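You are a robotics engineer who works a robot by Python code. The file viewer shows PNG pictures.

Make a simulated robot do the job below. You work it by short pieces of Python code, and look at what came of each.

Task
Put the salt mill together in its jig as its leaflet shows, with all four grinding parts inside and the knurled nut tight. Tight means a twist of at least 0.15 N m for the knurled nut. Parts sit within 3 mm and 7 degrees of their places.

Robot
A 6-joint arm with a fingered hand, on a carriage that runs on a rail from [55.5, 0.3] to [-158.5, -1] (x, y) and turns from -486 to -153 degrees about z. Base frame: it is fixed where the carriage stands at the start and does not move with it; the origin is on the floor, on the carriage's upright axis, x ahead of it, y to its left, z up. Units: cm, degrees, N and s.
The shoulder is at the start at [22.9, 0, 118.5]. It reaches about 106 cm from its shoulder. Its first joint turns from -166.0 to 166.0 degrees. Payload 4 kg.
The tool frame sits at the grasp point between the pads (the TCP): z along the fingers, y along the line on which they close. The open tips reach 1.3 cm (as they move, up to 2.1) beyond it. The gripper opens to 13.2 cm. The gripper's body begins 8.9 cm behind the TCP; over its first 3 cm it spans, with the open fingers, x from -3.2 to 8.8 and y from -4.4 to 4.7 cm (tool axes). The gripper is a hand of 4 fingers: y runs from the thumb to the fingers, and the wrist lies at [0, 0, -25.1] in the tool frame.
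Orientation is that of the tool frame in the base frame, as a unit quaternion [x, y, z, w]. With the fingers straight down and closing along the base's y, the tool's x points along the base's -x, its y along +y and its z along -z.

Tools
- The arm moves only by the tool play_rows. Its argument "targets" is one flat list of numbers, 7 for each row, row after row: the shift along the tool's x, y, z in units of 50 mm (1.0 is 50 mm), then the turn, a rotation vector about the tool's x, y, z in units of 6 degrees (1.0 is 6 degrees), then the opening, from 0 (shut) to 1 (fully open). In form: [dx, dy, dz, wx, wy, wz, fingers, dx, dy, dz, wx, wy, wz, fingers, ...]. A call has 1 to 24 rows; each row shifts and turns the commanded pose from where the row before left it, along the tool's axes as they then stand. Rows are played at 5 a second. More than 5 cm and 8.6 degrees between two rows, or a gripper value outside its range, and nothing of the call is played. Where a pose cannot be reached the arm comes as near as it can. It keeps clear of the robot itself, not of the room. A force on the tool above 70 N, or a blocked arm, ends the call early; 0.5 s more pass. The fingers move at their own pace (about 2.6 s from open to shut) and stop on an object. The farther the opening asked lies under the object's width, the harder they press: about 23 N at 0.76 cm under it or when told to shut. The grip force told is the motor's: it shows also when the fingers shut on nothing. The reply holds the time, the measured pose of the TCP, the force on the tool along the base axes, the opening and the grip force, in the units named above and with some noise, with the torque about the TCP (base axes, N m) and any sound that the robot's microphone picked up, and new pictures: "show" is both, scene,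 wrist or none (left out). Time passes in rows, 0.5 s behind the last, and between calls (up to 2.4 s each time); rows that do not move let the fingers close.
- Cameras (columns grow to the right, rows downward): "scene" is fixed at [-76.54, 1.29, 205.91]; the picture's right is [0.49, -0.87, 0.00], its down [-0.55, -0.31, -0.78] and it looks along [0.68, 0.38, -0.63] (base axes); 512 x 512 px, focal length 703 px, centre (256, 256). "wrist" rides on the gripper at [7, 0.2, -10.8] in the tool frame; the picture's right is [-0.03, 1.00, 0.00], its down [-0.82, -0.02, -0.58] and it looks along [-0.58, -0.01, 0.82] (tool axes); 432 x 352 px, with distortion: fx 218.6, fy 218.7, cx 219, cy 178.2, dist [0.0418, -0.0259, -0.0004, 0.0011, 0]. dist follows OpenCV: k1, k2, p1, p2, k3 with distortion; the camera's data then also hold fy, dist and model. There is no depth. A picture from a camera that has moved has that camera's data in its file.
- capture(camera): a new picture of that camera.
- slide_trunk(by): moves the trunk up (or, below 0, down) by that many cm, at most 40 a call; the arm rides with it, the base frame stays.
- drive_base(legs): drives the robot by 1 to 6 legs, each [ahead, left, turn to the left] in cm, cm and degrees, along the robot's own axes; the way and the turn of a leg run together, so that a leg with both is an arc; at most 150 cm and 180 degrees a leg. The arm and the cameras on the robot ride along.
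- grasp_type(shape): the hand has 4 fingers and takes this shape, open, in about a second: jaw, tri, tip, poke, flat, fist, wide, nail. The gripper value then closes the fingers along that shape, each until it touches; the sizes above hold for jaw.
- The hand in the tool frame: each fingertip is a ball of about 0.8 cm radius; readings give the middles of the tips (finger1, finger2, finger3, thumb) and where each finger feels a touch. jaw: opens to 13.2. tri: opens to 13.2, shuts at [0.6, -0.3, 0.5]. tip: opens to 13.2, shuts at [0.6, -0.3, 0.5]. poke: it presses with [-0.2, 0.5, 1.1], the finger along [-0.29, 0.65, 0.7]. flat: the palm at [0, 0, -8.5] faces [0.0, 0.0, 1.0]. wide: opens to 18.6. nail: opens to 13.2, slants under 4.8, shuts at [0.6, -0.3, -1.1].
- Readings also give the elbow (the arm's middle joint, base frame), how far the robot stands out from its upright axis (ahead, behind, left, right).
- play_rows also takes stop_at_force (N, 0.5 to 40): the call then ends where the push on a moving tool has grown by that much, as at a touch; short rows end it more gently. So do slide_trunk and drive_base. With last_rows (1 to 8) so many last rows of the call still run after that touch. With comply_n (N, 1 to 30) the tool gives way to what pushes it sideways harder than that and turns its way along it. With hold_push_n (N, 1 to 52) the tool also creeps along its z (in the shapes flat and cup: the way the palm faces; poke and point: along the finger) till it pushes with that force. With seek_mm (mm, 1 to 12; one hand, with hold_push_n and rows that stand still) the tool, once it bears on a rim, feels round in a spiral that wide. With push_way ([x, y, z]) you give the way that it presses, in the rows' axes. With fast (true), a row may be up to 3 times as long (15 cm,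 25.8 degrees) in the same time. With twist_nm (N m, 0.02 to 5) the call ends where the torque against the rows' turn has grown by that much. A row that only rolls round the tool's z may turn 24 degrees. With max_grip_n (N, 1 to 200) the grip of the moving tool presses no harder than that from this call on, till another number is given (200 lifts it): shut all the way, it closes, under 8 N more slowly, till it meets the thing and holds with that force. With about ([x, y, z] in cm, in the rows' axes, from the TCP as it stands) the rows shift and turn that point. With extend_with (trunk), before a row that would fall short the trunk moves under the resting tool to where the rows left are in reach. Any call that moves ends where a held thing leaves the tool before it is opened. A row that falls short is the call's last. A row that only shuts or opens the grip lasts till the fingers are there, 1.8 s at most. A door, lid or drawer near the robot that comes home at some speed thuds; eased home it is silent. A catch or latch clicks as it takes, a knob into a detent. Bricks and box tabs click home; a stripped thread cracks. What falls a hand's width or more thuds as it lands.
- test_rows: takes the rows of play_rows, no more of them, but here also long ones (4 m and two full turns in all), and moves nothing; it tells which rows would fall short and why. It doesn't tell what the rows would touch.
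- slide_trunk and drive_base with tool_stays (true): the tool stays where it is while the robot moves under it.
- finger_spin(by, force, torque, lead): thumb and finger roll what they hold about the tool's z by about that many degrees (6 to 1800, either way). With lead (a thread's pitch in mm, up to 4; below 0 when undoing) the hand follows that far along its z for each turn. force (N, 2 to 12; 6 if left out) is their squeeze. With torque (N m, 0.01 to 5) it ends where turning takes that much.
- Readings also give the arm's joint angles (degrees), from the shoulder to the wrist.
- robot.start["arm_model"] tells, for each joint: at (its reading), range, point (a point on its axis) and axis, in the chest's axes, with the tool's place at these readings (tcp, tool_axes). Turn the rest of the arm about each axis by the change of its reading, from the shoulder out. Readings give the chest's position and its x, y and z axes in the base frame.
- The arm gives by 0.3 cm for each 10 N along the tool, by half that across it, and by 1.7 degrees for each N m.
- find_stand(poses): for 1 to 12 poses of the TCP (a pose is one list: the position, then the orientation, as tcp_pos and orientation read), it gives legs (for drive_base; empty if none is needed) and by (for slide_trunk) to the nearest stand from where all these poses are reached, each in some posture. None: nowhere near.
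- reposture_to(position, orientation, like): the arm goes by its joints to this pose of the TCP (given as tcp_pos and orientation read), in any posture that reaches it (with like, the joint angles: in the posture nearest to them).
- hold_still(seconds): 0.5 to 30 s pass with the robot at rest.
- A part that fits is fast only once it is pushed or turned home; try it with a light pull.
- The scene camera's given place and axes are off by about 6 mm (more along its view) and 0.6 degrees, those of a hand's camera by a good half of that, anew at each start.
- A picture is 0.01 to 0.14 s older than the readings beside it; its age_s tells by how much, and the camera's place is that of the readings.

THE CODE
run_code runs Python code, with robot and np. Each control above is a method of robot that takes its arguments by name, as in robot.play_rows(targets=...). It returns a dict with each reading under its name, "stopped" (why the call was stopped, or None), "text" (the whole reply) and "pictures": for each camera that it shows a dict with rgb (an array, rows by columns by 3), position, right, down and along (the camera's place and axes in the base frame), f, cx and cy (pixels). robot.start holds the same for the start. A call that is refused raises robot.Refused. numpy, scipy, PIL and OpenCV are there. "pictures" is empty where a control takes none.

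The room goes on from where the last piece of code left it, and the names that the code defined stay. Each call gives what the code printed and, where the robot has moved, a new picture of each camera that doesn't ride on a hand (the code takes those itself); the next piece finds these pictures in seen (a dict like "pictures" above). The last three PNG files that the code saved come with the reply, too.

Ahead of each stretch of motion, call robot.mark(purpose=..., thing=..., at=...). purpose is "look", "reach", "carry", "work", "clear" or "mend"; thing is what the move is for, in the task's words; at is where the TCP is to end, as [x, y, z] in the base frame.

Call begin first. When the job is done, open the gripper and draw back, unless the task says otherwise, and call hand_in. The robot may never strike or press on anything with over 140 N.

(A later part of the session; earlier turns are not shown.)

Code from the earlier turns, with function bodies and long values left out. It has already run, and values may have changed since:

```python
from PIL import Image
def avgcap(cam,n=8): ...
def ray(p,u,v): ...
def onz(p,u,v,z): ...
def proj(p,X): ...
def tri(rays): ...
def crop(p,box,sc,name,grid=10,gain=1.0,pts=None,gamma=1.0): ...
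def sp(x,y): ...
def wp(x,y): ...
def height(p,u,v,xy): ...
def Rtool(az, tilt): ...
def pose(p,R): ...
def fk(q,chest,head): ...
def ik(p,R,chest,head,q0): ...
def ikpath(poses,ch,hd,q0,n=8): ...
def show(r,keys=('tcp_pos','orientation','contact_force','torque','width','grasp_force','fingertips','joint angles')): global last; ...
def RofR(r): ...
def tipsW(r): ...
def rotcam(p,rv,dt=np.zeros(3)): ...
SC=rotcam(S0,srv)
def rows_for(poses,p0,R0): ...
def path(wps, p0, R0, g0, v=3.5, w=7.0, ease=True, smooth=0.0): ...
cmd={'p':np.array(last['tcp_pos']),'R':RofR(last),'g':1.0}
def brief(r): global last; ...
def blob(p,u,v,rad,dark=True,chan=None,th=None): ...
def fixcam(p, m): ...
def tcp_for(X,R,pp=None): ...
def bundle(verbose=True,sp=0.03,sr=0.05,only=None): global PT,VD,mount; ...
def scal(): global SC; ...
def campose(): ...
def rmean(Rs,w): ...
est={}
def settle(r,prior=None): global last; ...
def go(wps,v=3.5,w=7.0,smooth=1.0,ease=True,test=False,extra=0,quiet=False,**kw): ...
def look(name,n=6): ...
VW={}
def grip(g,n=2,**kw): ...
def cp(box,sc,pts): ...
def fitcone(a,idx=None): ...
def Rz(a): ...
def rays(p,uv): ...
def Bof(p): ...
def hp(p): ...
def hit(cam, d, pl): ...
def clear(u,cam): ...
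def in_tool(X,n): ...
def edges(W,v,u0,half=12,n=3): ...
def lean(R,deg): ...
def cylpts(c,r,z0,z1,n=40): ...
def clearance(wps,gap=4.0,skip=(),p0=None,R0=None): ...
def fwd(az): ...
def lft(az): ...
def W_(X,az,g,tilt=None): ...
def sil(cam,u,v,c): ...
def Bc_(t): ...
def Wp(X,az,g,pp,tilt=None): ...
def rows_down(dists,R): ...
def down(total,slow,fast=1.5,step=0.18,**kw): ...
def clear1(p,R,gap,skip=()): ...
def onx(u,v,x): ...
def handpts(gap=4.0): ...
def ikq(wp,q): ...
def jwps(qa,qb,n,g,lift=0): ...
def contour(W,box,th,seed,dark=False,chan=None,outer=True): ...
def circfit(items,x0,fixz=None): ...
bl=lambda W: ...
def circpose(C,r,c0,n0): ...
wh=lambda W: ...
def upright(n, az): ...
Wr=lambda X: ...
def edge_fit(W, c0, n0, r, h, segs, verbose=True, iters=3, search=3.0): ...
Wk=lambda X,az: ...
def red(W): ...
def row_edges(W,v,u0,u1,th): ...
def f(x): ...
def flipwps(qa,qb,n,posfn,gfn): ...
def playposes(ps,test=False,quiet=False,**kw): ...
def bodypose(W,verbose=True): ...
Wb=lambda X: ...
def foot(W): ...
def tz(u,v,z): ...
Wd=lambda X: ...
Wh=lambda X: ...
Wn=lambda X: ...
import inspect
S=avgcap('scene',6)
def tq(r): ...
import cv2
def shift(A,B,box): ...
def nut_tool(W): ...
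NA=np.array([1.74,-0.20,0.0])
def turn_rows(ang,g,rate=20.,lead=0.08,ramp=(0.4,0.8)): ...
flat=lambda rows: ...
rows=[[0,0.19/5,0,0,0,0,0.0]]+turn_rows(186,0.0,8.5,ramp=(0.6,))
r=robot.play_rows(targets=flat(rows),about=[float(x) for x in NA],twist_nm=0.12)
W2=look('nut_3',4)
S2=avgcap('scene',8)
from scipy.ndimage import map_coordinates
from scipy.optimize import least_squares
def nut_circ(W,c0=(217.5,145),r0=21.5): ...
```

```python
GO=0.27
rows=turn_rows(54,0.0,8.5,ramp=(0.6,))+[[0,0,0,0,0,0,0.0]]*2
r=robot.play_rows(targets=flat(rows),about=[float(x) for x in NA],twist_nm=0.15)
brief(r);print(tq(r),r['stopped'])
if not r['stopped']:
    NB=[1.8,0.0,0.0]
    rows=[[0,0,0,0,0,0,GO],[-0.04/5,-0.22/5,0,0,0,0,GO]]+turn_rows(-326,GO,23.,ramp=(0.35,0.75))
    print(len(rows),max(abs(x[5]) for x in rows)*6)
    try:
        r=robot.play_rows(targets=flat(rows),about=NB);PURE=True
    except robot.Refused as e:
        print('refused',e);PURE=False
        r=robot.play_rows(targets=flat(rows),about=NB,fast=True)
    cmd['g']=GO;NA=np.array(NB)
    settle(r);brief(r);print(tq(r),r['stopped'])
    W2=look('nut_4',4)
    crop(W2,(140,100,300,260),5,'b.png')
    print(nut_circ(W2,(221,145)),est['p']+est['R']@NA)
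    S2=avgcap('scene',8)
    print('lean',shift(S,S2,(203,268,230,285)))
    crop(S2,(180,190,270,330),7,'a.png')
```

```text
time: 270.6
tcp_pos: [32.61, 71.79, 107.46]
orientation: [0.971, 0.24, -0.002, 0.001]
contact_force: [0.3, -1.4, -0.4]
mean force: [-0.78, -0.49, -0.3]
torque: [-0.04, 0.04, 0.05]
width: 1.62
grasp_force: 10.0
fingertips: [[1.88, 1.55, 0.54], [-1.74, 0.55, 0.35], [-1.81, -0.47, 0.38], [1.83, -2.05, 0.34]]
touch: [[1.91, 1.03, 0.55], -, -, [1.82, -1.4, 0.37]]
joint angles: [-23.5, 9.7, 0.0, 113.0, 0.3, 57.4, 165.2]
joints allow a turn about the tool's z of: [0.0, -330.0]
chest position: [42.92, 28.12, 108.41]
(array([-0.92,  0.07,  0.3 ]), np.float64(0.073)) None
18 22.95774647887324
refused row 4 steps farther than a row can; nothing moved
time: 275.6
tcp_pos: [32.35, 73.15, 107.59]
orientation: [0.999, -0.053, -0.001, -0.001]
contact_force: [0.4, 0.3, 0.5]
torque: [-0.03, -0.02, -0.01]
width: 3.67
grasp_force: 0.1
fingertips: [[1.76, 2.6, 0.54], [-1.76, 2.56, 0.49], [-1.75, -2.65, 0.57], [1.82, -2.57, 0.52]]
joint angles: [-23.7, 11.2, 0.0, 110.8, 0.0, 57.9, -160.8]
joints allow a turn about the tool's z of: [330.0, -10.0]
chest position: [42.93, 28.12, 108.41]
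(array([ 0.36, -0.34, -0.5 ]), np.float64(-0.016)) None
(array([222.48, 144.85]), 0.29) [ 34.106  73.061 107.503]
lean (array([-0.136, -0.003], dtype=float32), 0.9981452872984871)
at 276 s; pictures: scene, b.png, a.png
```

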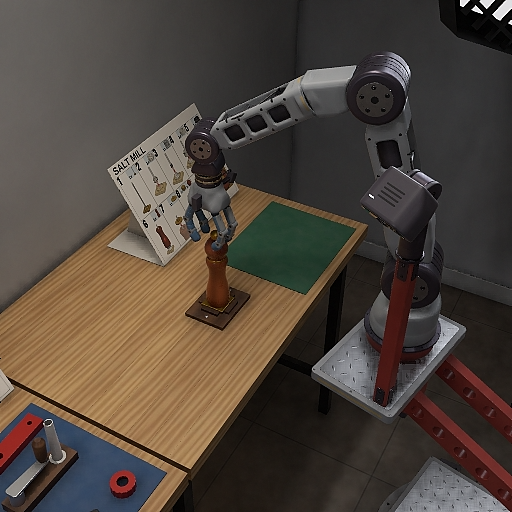

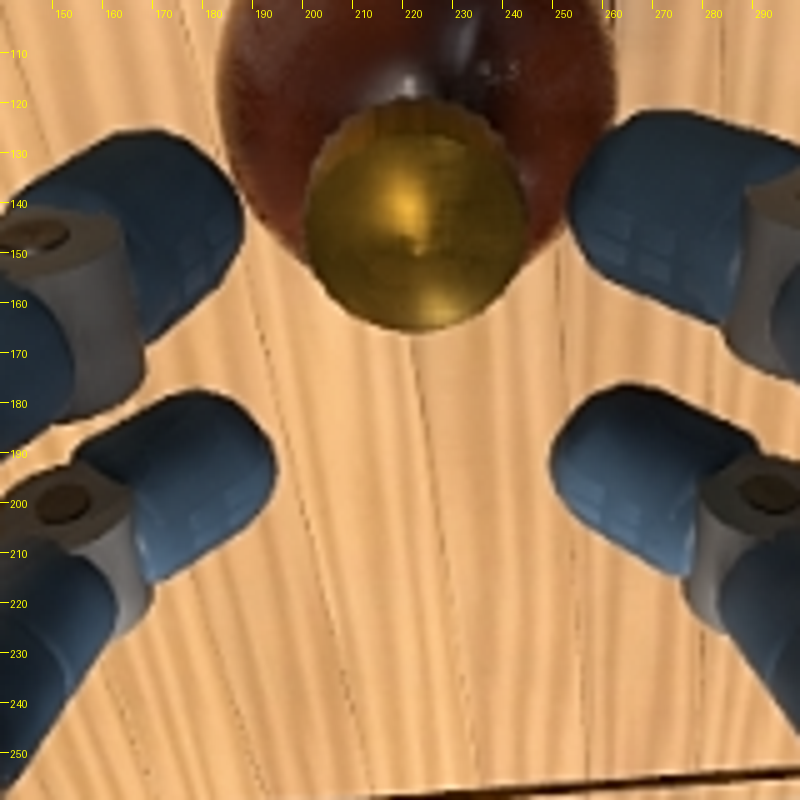

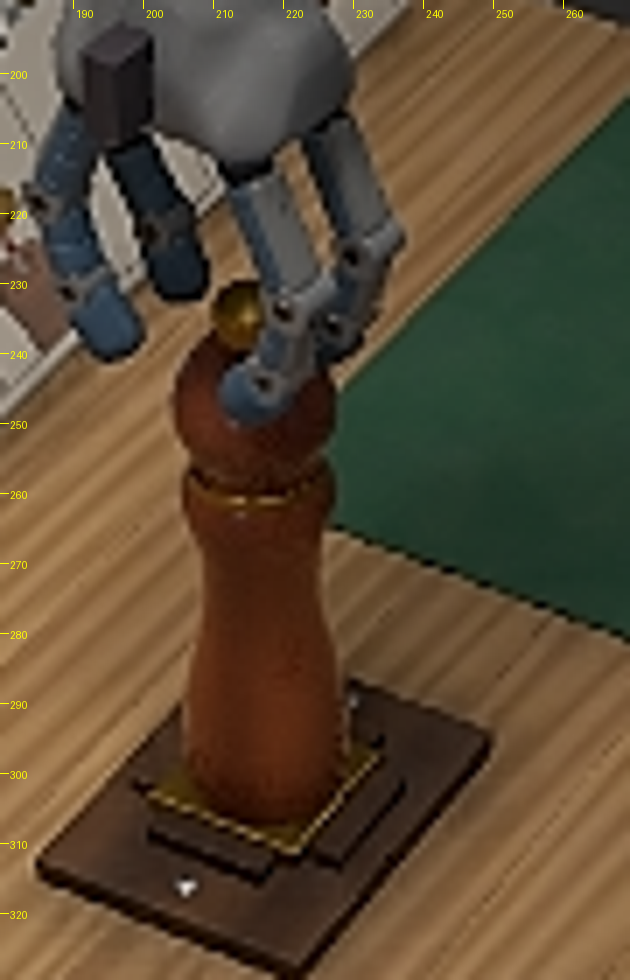

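```python
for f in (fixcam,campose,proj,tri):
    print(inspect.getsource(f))
print([ (k) for k in VW.keys()][-12:])
ims=[np.clip(VW[k]['rgb'],0,255).astype(np.uint8)[0:180,140:300] for k in ('nut_before','nut_3','nut_4')]
Image.fromarray(np.hstack(ims)).resize((480*3,180*3),Image.BICUBIC).save('a.png')
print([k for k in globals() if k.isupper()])
```

```text
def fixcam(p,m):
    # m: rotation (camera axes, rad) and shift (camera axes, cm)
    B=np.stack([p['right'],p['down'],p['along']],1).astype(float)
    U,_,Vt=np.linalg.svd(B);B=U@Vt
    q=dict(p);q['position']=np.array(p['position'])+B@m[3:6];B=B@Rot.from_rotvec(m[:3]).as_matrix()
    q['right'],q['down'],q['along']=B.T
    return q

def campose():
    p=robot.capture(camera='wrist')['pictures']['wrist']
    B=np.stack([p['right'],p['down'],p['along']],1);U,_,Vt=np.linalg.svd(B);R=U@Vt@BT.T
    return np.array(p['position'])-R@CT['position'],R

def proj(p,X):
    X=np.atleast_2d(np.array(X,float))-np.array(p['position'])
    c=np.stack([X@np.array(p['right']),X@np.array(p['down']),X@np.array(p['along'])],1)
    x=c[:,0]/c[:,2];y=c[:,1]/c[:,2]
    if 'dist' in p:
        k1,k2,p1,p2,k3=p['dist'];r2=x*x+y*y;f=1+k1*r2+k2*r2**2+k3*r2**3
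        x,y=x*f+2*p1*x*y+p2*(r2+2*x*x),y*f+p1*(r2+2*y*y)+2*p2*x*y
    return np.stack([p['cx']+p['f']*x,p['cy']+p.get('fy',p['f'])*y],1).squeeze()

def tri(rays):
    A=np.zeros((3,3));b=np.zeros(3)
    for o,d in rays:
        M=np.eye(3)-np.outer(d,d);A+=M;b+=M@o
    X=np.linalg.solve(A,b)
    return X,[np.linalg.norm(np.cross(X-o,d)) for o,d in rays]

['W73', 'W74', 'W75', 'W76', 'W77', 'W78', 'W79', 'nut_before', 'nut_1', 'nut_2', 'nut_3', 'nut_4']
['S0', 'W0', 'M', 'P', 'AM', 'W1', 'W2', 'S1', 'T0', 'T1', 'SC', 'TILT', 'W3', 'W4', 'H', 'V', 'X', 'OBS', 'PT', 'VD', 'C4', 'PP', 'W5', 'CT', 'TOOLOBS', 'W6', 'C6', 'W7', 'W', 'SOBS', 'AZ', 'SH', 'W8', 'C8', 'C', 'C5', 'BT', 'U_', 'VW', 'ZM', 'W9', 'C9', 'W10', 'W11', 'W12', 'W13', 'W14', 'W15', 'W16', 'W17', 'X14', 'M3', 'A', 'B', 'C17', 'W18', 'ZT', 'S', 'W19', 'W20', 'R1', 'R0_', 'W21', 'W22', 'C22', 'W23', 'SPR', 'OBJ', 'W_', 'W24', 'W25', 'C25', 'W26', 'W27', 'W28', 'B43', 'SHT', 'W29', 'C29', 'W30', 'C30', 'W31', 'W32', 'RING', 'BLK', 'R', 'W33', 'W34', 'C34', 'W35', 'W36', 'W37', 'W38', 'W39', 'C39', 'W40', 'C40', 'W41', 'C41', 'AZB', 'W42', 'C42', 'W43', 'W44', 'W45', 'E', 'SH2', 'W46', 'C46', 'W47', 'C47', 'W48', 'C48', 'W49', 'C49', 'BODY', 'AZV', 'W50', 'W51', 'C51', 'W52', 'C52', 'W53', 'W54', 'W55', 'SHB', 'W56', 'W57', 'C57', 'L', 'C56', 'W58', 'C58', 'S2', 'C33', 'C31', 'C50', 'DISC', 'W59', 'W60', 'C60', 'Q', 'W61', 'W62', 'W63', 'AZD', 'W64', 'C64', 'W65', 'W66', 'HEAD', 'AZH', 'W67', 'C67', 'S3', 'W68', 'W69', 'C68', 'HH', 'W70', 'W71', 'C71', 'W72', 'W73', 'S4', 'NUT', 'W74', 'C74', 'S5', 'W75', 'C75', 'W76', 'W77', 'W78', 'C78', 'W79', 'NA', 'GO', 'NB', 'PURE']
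at 276 s; pictures: a.png
```

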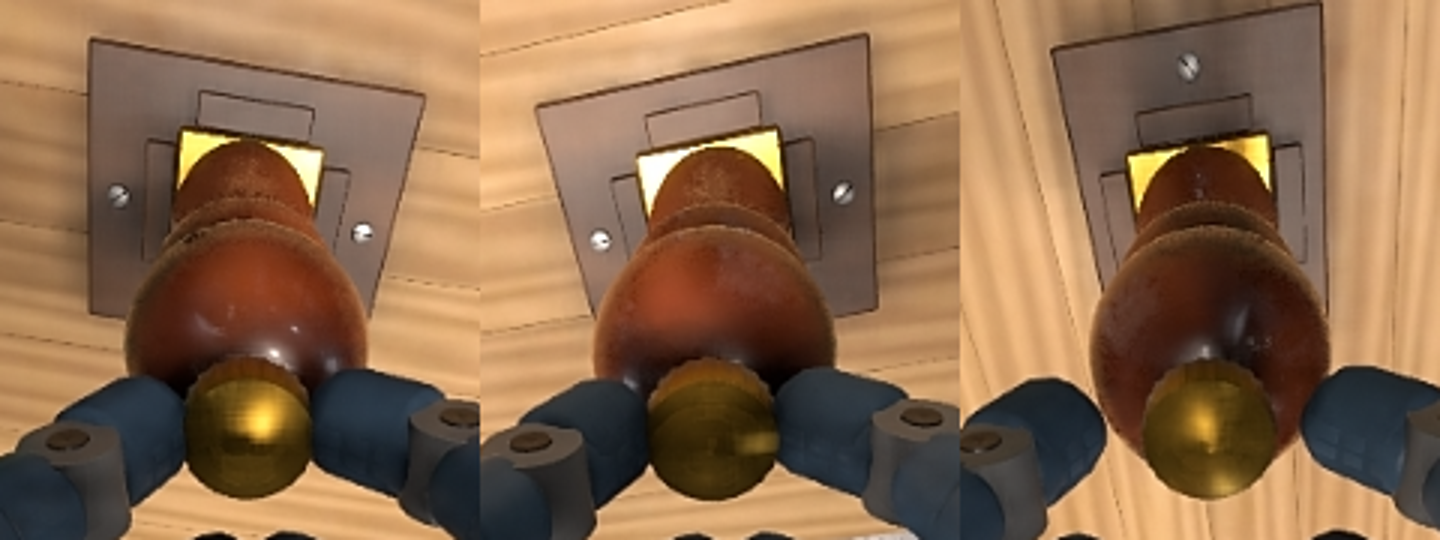

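```python
def nutzoom(k,c,sc=10,gain=1.6):
    a=VW[k]['rgb'].astype(np.float32)
    M=np.array([[sc,0,-(c[0]-26)*sc],[0,sc,-(c[1]-32)*sc]],np.float32)
    z=cv2.warpAffine(a,M,(52*sc,58*sc),flags=cv2.INTER_CUBIC)
    return np.clip(255*(np.clip(z*gain,0,255)/255)**0.8,0,255).astype(np.uint8)
ims=[nutzoom(k,nut_circ(VW[k],(222 if k in('nut_before','nut_4') else 217,145))[0]) for k in ('nut_before','nut_2','nut_3','nut_4')]
Image.fromarray(np.vstack([np.hstack(ims[:2]),np.hstack(ims[2:])])).save('a.png')
```

```text
at 276 s; pictures: a.png
```

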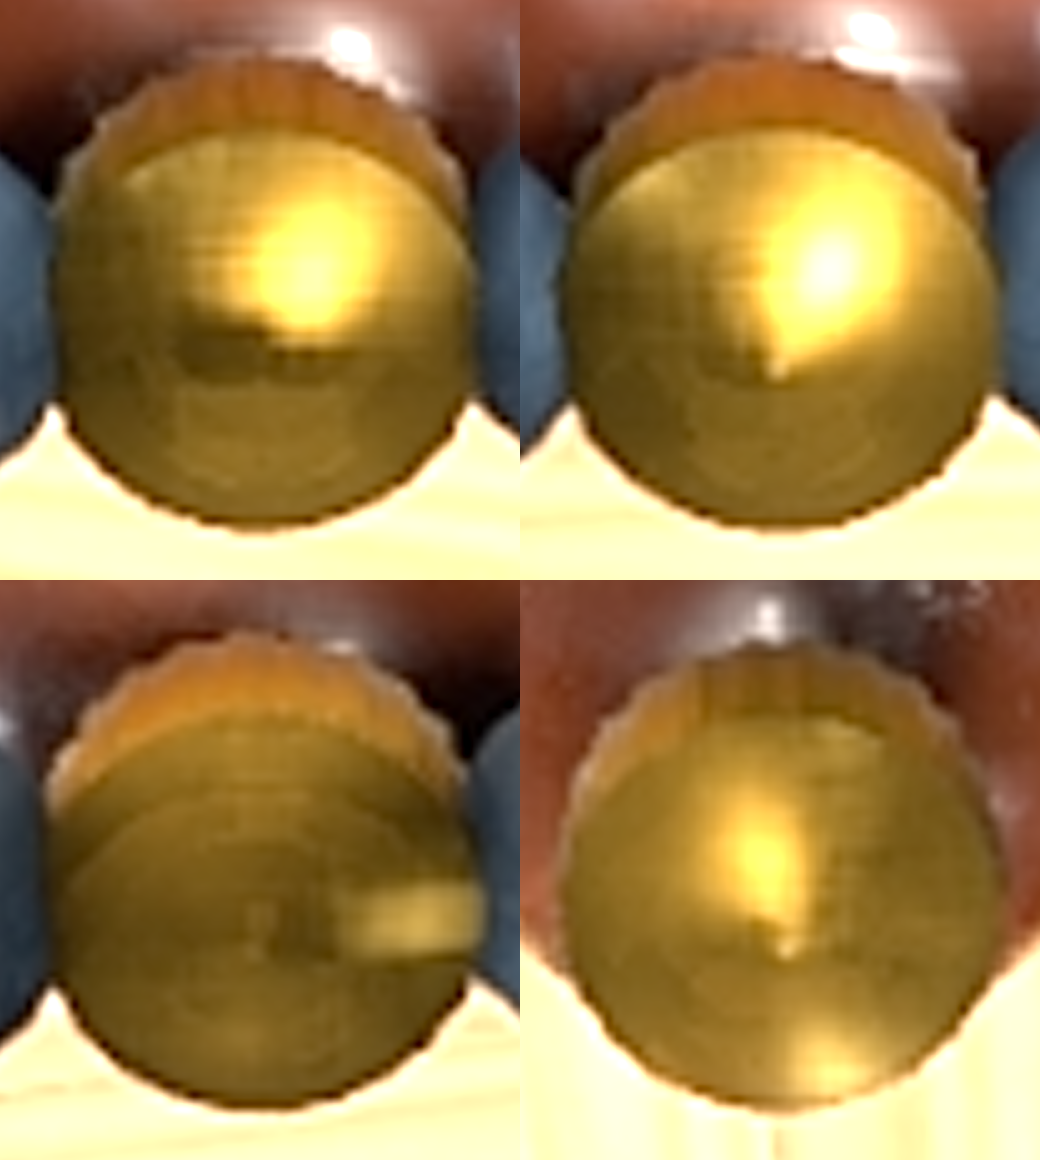

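```python
LOG=[]
def stroke(pre=(0,0,0),ang=324,N=10,tw=0.14,rate=15.5):
    rows=[[pre[0]/5,pre[1]/5,pre[2]/5,0,0,0,GO]] if np.any(pre) else []
    rows+=[[0,0,0,0,0,0,0.0]]*3
    r=robot.play_rows(targets=flat(rows),max_grip_n=N);cmd['g']=0.0
    print('grip',r['grasp_force'],r['touch'],tq(r),r['tcp_pos'])
    if r['touch'][0] is None or r['touch'][3] is None: print('no pinch');settle(r);return r
    r=robot.play_rows(targets=flat(turn_rows(ang,0.0,rate)),about=[float(x) for x in NA],fast=True,twist_nm=tw)
    settle(r)
    print('turned: j7',r['joint angles'][-1],'grip',r['grasp_force'],r['touch'],tq(r),r['tcp_pos'],r['stopped'],[l for l in r['text'].split('\n') if 'sound' in l or 'heard' in l])
    return r
def back(name,ang=-324):
    rows=[[0,0,0,0,0,0,GO]]+turn_rows(ang,GO,23.,ramp=(0.35,0.75))
    r=robot.play_rows(targets=flat(rows),about=[float(x) for x in NA],fast=True);cmd['g']=GO
    settle(r)
    W2=look(name,6);S2=avgcap('scene',8);LOG.append((name,S2))
    print('back: j7',r['joint angles'][-1],'tcp',est['p'],'nut px',nut_circ(W2,(221,145)),'head',shift(VW['nut_4'],W2,(180,72,265,112))[0],'nut',shift(VW['nut_4'],W2,(204,122,242,168))[0],'jig',shift(VW['nut_4'],W2,(165,0,270,45))[0],r['stopped'])
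    print('scene: body',shift(LOG[0][1],S2,(203,268,230,285))[0],'nut',shift(LOG[0][1],S2,(208,228,216,240))[0])
    return r
LOG.append(('nut_4',S2))
r=stroke(pre=(-0.04,0.08,0.12))
if not r['stopped'] and r['joint angles'][-1]>100:
    r=back('nut_5')
    crop(VW['nut_5'],(140,60,300,220),5,'b.png')
    crop(LOG[-1][1],(190,210,250,270),12,'a.png')
```

```text
grip 10.1 [[1.88, 1.25, 0.53], None, None, [1.75, -1.22, 0.54]] (array([-0.13,  0.56,  0.13]), np.float64(-0.033)) [32.23, 73.25, 107.4]
turned: j7 163.4 grip 9.8 [[1.82, 1.18, 0.5], None, None, [1.83, -1.2, 0.5]] (array([-0.11,  0.39, -0.7 ]), np.float64(0.017)) [32.53, 72.03, 107.32] None []
back: j7 -160.5 tcp [ 32.16   73.03  107.288] nut px (array([220.69, 143.99]), 0.32) head [-1.303 -1.974] nut [-1.528 -0.091] jig [-1.107 -1.805] None
scene: body [ 0.072 -0.014] nut [0.109 0.24 ]
at 288 s; pictures: scene, b.png, a.png
```

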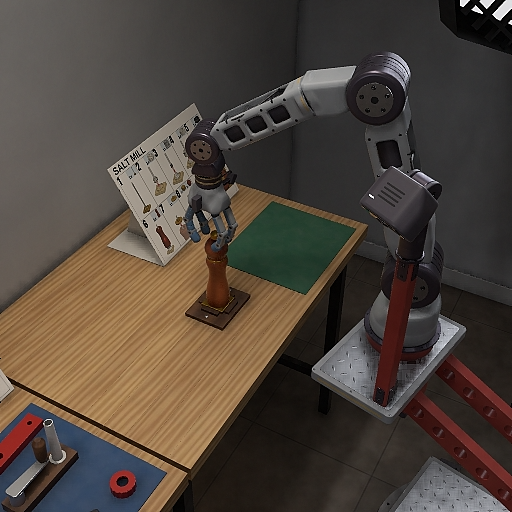

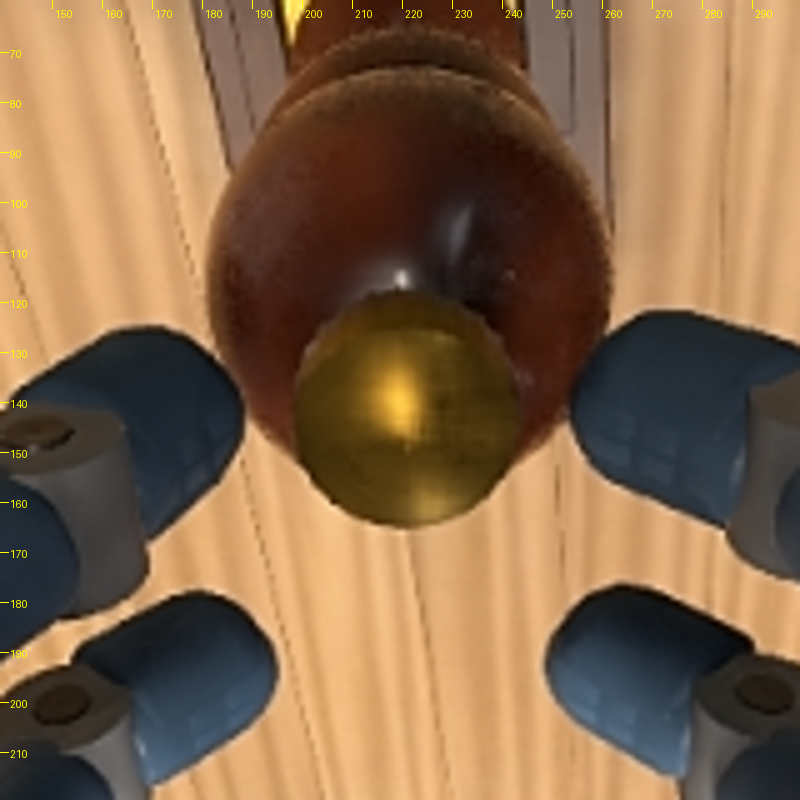

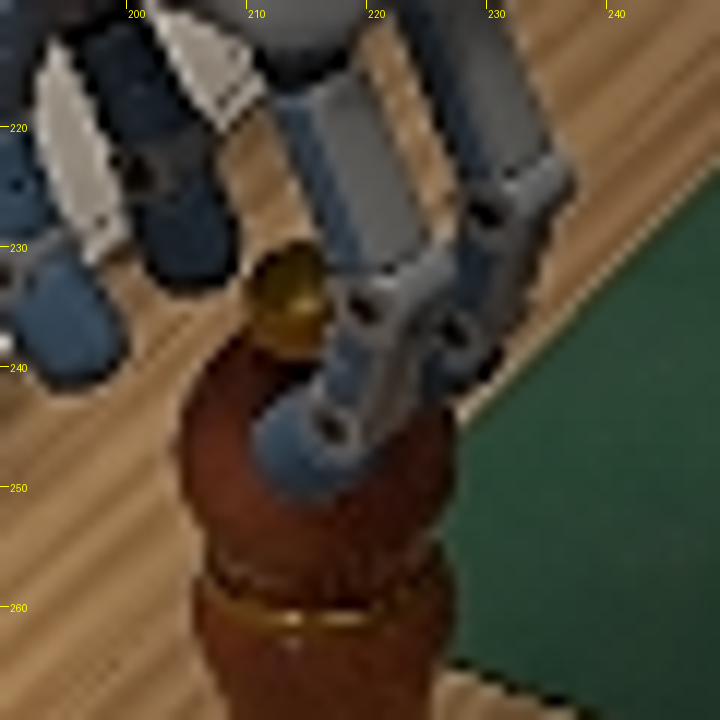

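```python
for nm in ('nut_6','nut_7'):
    r=stroke()
    if r['stopped'] or r['joint angles'][-1]<100: break
    r=back(nm)
    c,_=nut_circ(VW[nm],(221,145))
    if abs(c[0]-221)>2.5 or abs(c[1]-144.5)>2.5: print('off centre');break
W2=look('now',4)
crop(W2,(140,60,300,220),5,'b.png')
crop(LOG[-1][1],(190,210,250,270),12,'a.png')
```

```text
grip 5.0 [None, None, None, [1.89, -1.21, 0.54]] (array([-0.04, -0.36, -0.01]), np.float64(0.02)) [32.16, 73.03, 107.29]
no pinch
at 290 s; pictures: scene, b.png, a.png
```

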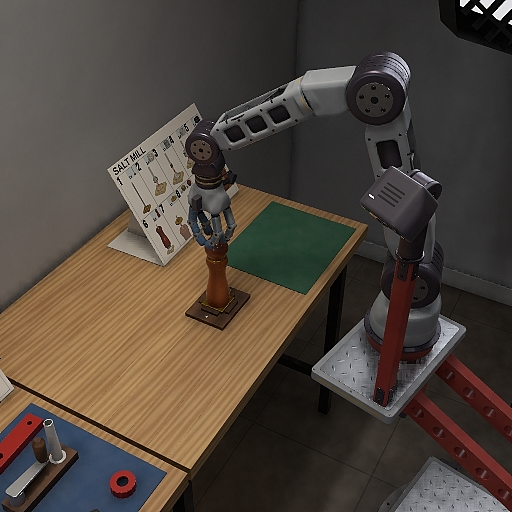

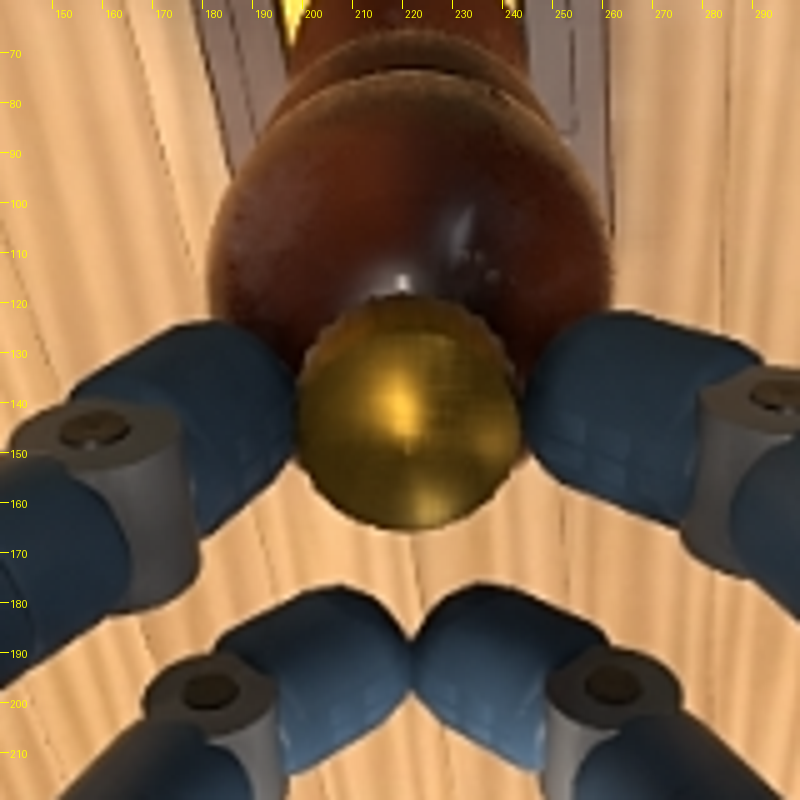

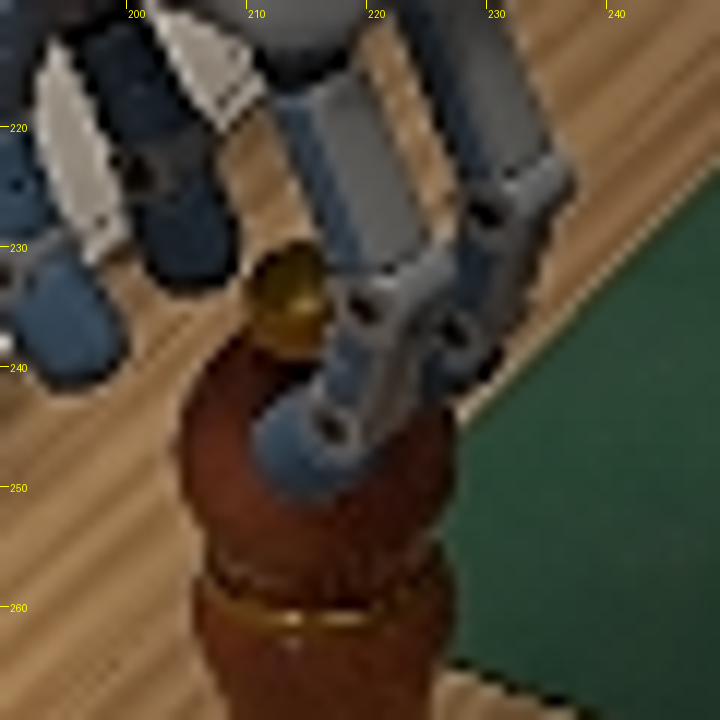

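```python
def stroke(pre=(0,0,0),ang=324,N=10,tw=0.14,rate=15.5,nw=6):
    rows=[[pre[0]/5,pre[1]/5,pre[2]/5,0,0,0,GO]] if np.any(pre) else []
    rows+=[[0,0,0,0,0,0,0.0]]*nw
    for k in range(3):
        r=robot.play_rows(targets=flat(rows),max_grip_n=N);cmd['g']=0.0
        print('grip',r['grasp_force'],r['touch'],tq(r),r['tcp_pos'],r['time'])
        if r['touch'][0] is not None and r['touch'][3] is not None and r['grasp_force']>0.8*min(N,23): break
        rows=[[0,0,0,0,0,0,0.0]]*2
    else:
        print('no pinch');settle(r);return r
    r=robot.play_rows(targets=flat(turn_rows(ang,0.0,rate)),about=[float(x) for x in NA],fast=True,twist_nm=tw)
    settle(r)
    print('turned: j7',r['joint angles'][-1],'grip',r['grasp_force'],r['touch'],tq(r),r['tcp_pos'],r['stopped'],[l for l in r['text'].split('\n') if 'sound' in l or 'heard' in l])
    return r
for nm,nw in (('nut_6',2),('nut_7',6)):
    r=stroke(nw=nw)
    if r['stopped'] or r['joint angles'][-1]<100: break
    r=back(nm)
    c,_=nut_circ(VW[nm],(221,145))
    if abs(c[0]-221)>2.5 or abs(c[1]-144.5)>2.5: print('off centre');break
W2=look('now',4)
crop(W2,(140,60,300,220),5,'b.png')
crop(LOG[-1][1],(190,210,250,270),12,'a.png')
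```

```text
grip 10.0 [[1.77, 1.24, 0.48], None, None, [1.9, -1.19, 0.52]] (array([ 0.05, -0.59,  0.21]), np.float64(0.008)) [32.16, 73.03, 107.28] 290.6
turned: j7 163.9 grip 9.9 [[1.77, 1.18, 0.52], None, None, [1.95, -1.2, 0.49]] (array([-0.1 , -1.44, -0.1 ]), np.float64(0.004)) [32.44, 71.97, 107.26] None []
back: j7 -160.7 tcp [ 32.317  72.929 107.351] nut px (array([220.79, 144.56]), 0.32) head [-0.771 -1.009] nut [-1.545  0.328] jig [-0.535 -1.793] None
scene: body [ 0.107 -0.082] nut [0.24  0.369]
grip 10.1 [[1.8, 1.24, 0.54], None, None, [1.85, -1.23, 0.47]] (array([ 0.15,  0.18, -0.17]), np.float64(0.021)) [32.43, 72.9, 107.32] 302.6
turned: j7 163.3 grip 9.9 [[1.73, 1.21, 0.47], None, None, [1.87, -1.19, 0.48]] (array([-0.19,  0.93, -0.  ]), np.float64(-0.003)) [32.47, 71.91, 107.2] None []
back: j7 -160.8 tcp [ 32.175  72.992 107.364] nut px (array([220.71, 142.89]), 0.34) head [-1.662 -1.638] nut [-1.661 -1.613] jig [-1.497 -1.319] None
scene: body [ 0.194 -0.135] nut [0.476 0.318]
at 312 s; pictures: scene, b.png, a.png
```

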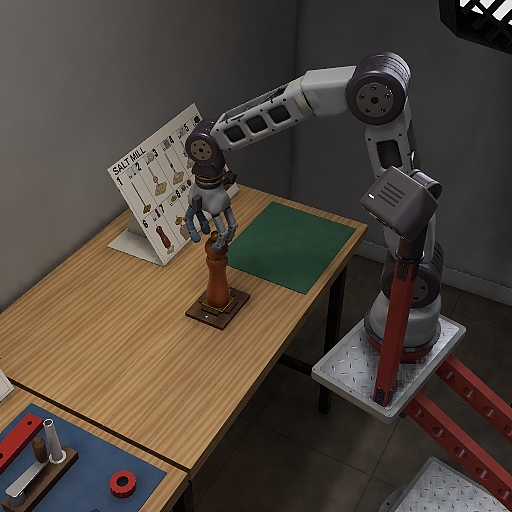

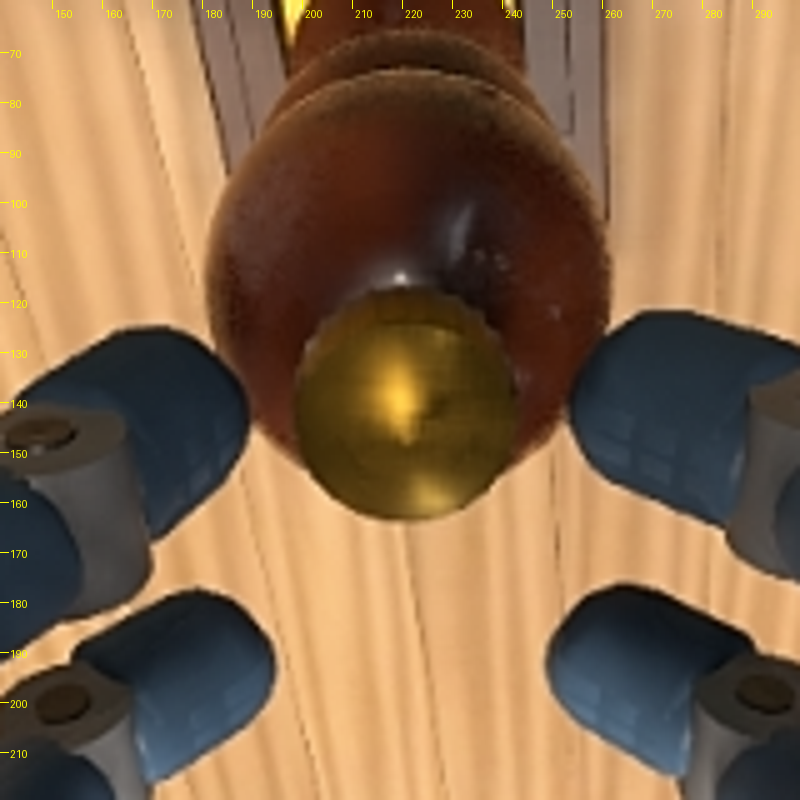

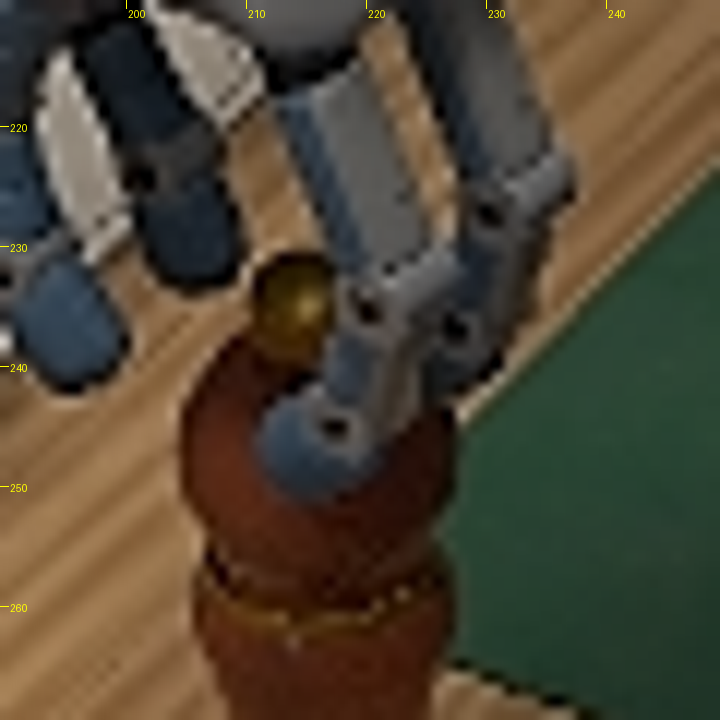

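```python
ims=[crop(s,(196,222,236,316),8,None,grid=0,gain=1.5,gamma=0.8) for _,s in LOG]
Image.fromarray(np.hstack([np.array(i) for i in ims])).save('a.png')
def circ(W,c0,r0,angs,free=True,ch=(0.3,0.3,0.4),win=4):
    rgb=W['rgb'].astype(float);c=np.array(c0,float);f=rgb@np.array(ch)
    for it in range(3):
        P=[]
        for a in np.radians(angs):
            d=np.array([np.cos(a),np.sin(a)]);t=np.arange(r0-win,r0+win,0.1)
            xy=c+np.outer(t,d);v=map_coordinates(f,[xy[:,1],xy[:,0]],order=3,mode='nearest')
            P.append(xy[np.argmax(np.gradient(v))])
        P=np.array(P)
        s=least_squares(lambda q:np.linalg.norm(P-q[:2],axis=1)-(q[2] if free else r0),[*c,r0],loss='soft_l1',f_scale=0.2);c=s.x[:2];r0=s.x[2] if free else r0
    return np.round([*c,r0,np.std(s.fun)],2)
for k,_ in LOG:
    h=circ(VW[k],(221,115),40,np.r_[172:225:3,45:53:2,128:136:2,335:368:3],win=3)
    n=nut_circ(VW[k],(221,144))[0]
    print(k,h,n,n-h[:2])
ims=[crop(VW[k],(170,30,275,175),3,None,grid=0,gain=1.4,gamma=0.8) for k,_ in LOG]
Image.fromarray(np.hstack([np.array(i) for i in ims])).save('b.png')
```

```text
nut_4 [222.64 117.79  40.58   0.92] [222.49 144.86] [-0.15 27.07]
nut_5 [221.04 117.    41.31   0.89] [220.72 144.04] [-0.32 27.04]
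nut_6 [221.39 116.96  41.26   0.93] [220.82 144.55] [-0.57 27.59]
nut_7 [220.92 117.23  41.23   0.9 ] [220.75 142.9 ] [-0.17 25.67]
at 312 s; pictures: a.png, b.png
```

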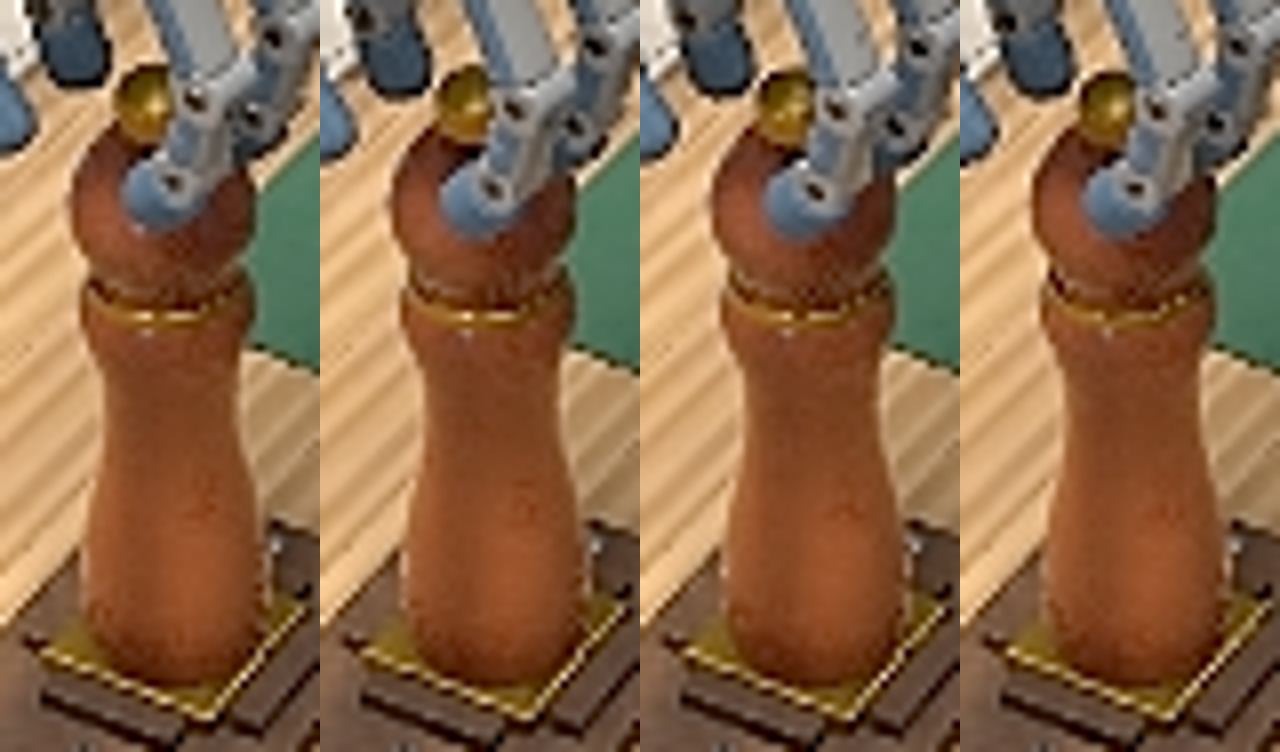

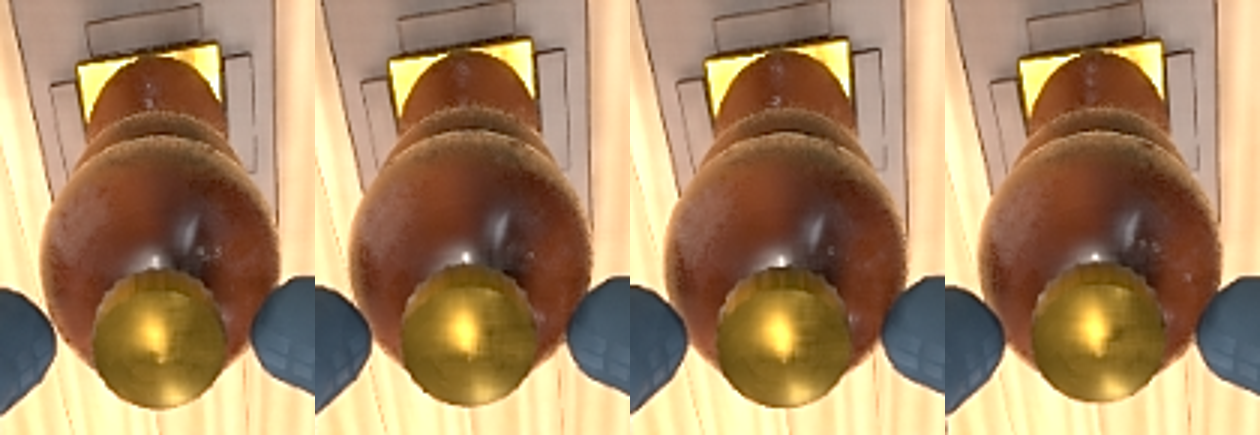

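```python
def nut_scene(s,c0=(214.5,234.5),r0=4.9):
    rgb=s['rgb'].astype(float);f=rgb[...,0]*0.5+rgb[...,2]*0.5;c=np.array(c0,float)
    for it in range(4):
        P=[]
        for a in np.radians(np.arange(175,285,6)):
            d=np.array([np.cos(a),np.sin(a)]);t=np.arange(r0-1.6,r0+1.2,0.05)
            xy=c+np.outer(t,d);v=map_coordinates(f,[xy[:,1],xy[:,0]],order=3,mode='nearest')
            P.append(xy[np.argmax(np.gradient(v))])
        P=np.array(P)
        q=least_squares(lambda q:np.linalg.norm(P-q,axis=1)-r0,c,loss='soft_l1',f_scale=0.1);c=q.x
    return np.round(c,2),round(float(np.std(q.fun)),2)
for k,s in LOG: print(k,nut_scene(s),shift(LOG[0][1],s,(200,240,210,258))[0])
for z in (105.53,105.93,107,107.4,107.8): print(z,proj(SC,[33.98,72.83,z]))
for k,_ in LOG:
    print(k,circ(VW[k],(221,144),21.5,np.r_[40:141:5],win=3))
ims=[crop(s,(204,225,224,245),16,None,grid=5,gain=1.5,gamma=0.8) for _,s in LOG]
Image.fromarray(np.hstack([np.array(i) for i in ims])).save('a.png')
ims=[nutzoom(k,nut_circ(VW[k],(221,144))[0],gain=1.5) for k,_ in LOG]
Image.fromarray(np.vstack([np.hstack(ims[:2]),np.hstack(ims[2:])])).save('b.png')
```

```text
nut_4 (array([214.46, 234.37]), 0.1) [-0. -0.]
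nut_5 (array([214.61, 234.56]), 0.12) [-0.026 -0.144]
nut_6 (array([214.67, 234.78]), 0.15) [ 0.08  -0.024]
nut_7 (array([214.82, 235.14]), 0.18) [ 0.04  -0.307]
105.53 [215.687 238.696]
105.93 [215.64  237.342]
107 [215.515 233.697]
107.4 [215.468 232.327]
107.8 [215.421 230.953]
nut_4 [222.47 142.85  23.33   0.17]
nut_5 [220.7  141.57  23.72   0.15]
nut_6 [220.74 142.    23.77   0.1 ]
nut_7 [220.62 140.21  23.85   0.14]
at 312 s; pictures: a.png, b.png
```

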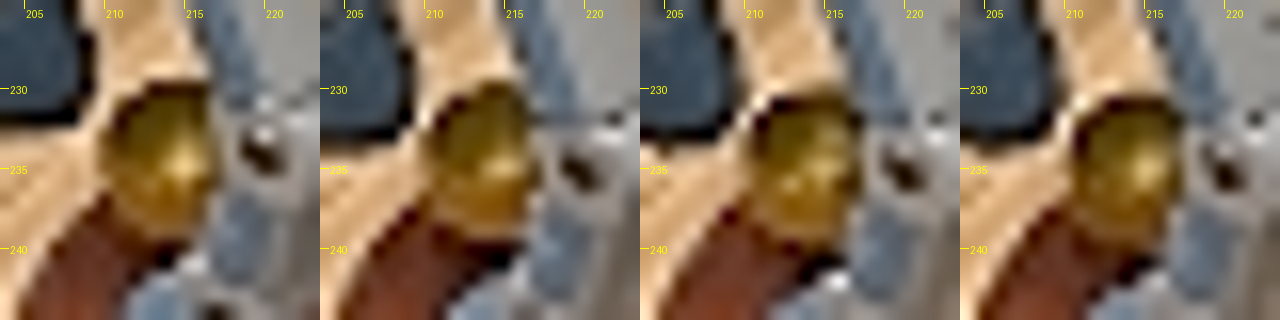

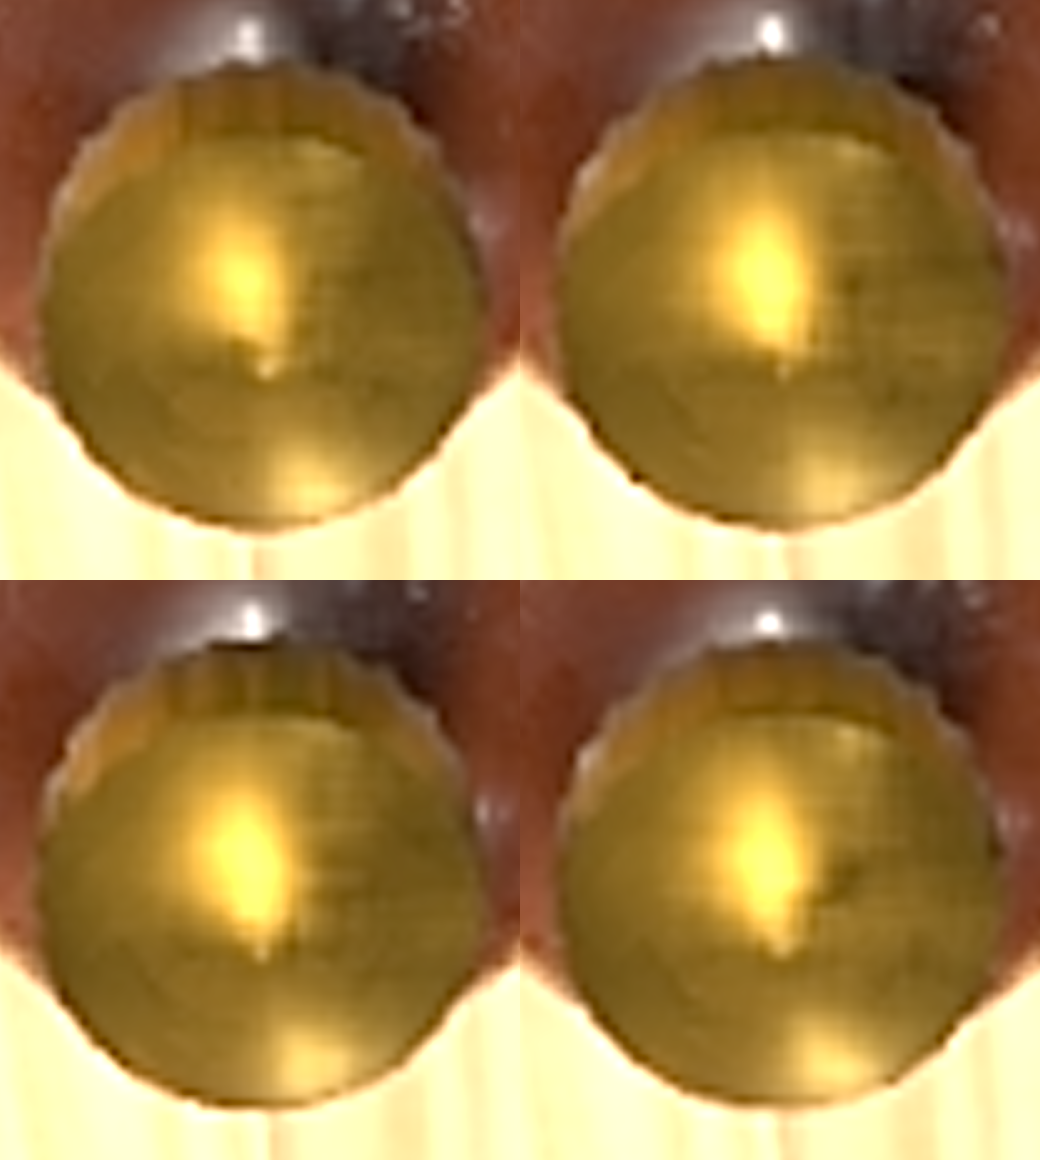

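```python
r=stroke(pre=(0.03,0,0.14),N=18,tw=0.13,nw=6)
if not r['stopped'] and r['joint angles'][-1]>100 and tq(r)[1]<0.08:
    r=back('nut_8');print(nut_scene(LOG[-1][1],(214.8,235.3)))
else: brief(r)
W2=look('now',4)
crop(W2,(140,60,300,220),5,'b.png')
crop(avgcap('scene',6),(190,210,250,270),12,'a.png')
```

```text
grip 17.6 [[1.78, 1.26, 0.4], None, None, [1.87, -1.22, 0.49]] (array([ 0.03,  0.02, -0.09]), np.float64(0.003)) [32.29, 72.94, 107.08] 315.0
turned: j7 163.1 grip 18.7 [[1.82, 1.3, 0.46], None, None, [1.76, -1.19, 0.59]] (array([-1.21,  0.1 ,  2.3 ]), np.float64(0.082)) [32.57, 71.94, 107.11] None []
time: 320.8
tcp_pos: [32.57, 71.94, 107.11]
orientation: [0.966, 0.259, -0.001, 0.001]
contact_force: [-1.0, -0.7, -2.3]
torque: [-0.04, 0.07, 0.08]
width: 1.25
grasp_force: 18.7
fingertips: [[1.83, 1.73, 0.48], [-1.8, 0.65, 0.47], [-1.76, -0.31, 0.48], [1.76, -1.69, 0.54]]
touch: [[1.82, 1.3, 0.46], -, -, [1.76, -1.19, 0.59]]
joint angles: [-23.7, 10.0, 0.0, 113.1, 0.2, 57.0, 163.1]
joints allow a turn about the tool's z of: [10.0, -330.0]
chest position: [42.93, 28.13, 108.4]
at 321 s; pictures: scene, b.png, a.png
```

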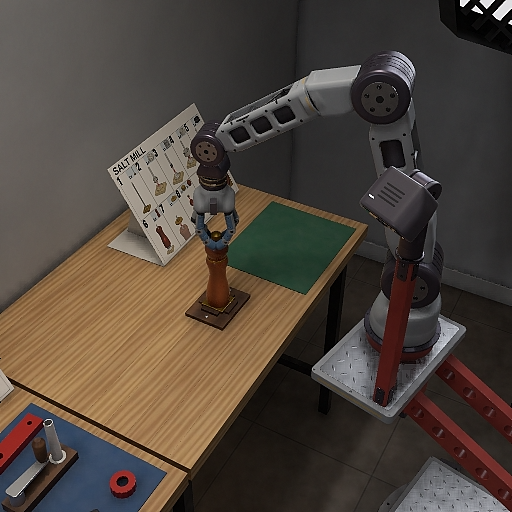

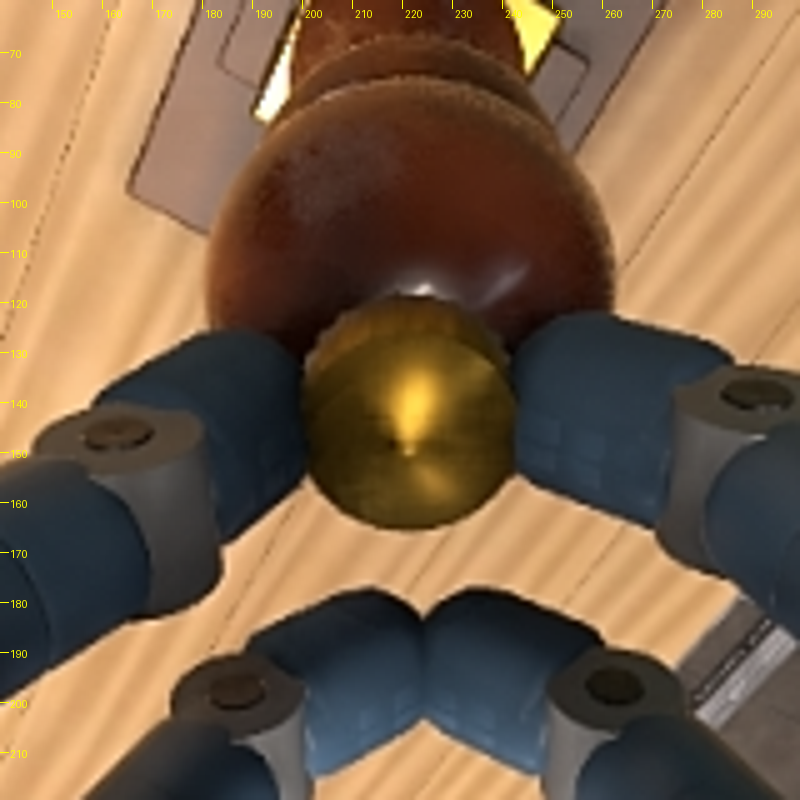

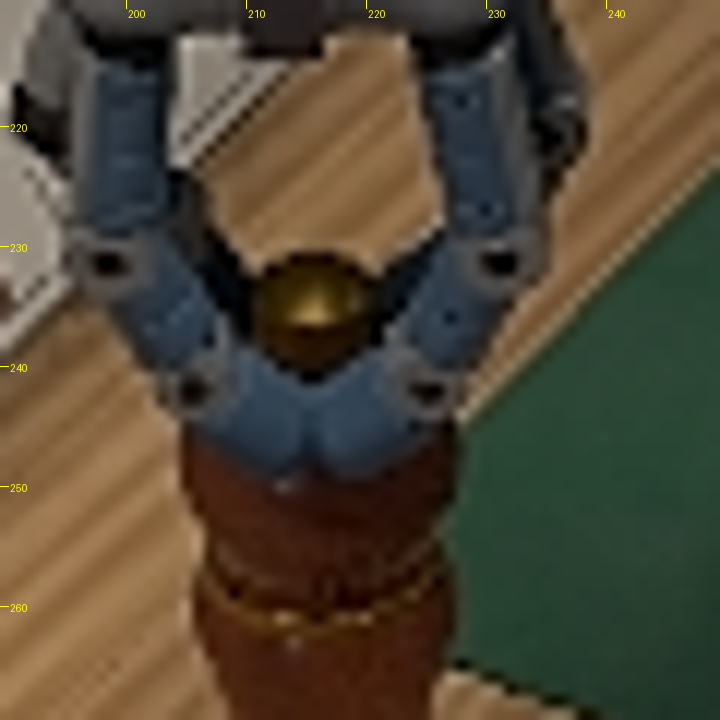

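```python
r=back('nut_8');print(nut_scene(LOG[-1][1],(214.8,235.3)));brief(r)
crop(VW['nut_8'],(140,60,300,220),5,'b.png')
crop(LOG[-1][1],(190,210,250,270),12,'a.png')
```

```text
back: j7 -160.4 tcp [ 32.208  72.993 107.055] nut px (array([220.56, 143.91]), 0.32) head [-1.447 -1.231] nut [-1.65 -0.24] jig [-1.488 -1.27 ] None
scene: body [ 0.151 -0.315] nut [0.174 0.998]
(array([214.9, 235.3]), 0.17)
time: 326.3
tcp_pos: [32.29, 72.99, 107.05]
orientation: [0.999, -0.054, 0.0, -0.002]
contact_force: [-0.1, 0.6, 0.4]
torque: [-0.01, 0.0, 0.03]
width: 3.75
grasp_force: 0.1
fingertips: [[1.78, 2.7, 0.46], [-1.79, 2.57, 0.49], [-1.72, -2.46, 0.5], [1.82, -2.58, 0.45]]
joint angles: [-23.8, 11.3, 0.0, 111.3, 0.0, 57.3, -160.4]
joints allow a turn about the tool's z of: [330.0, -10.0]
chest position: [42.93, 28.12, 108.41]
at 326 s; pictures: scene, b.png, a.png
```

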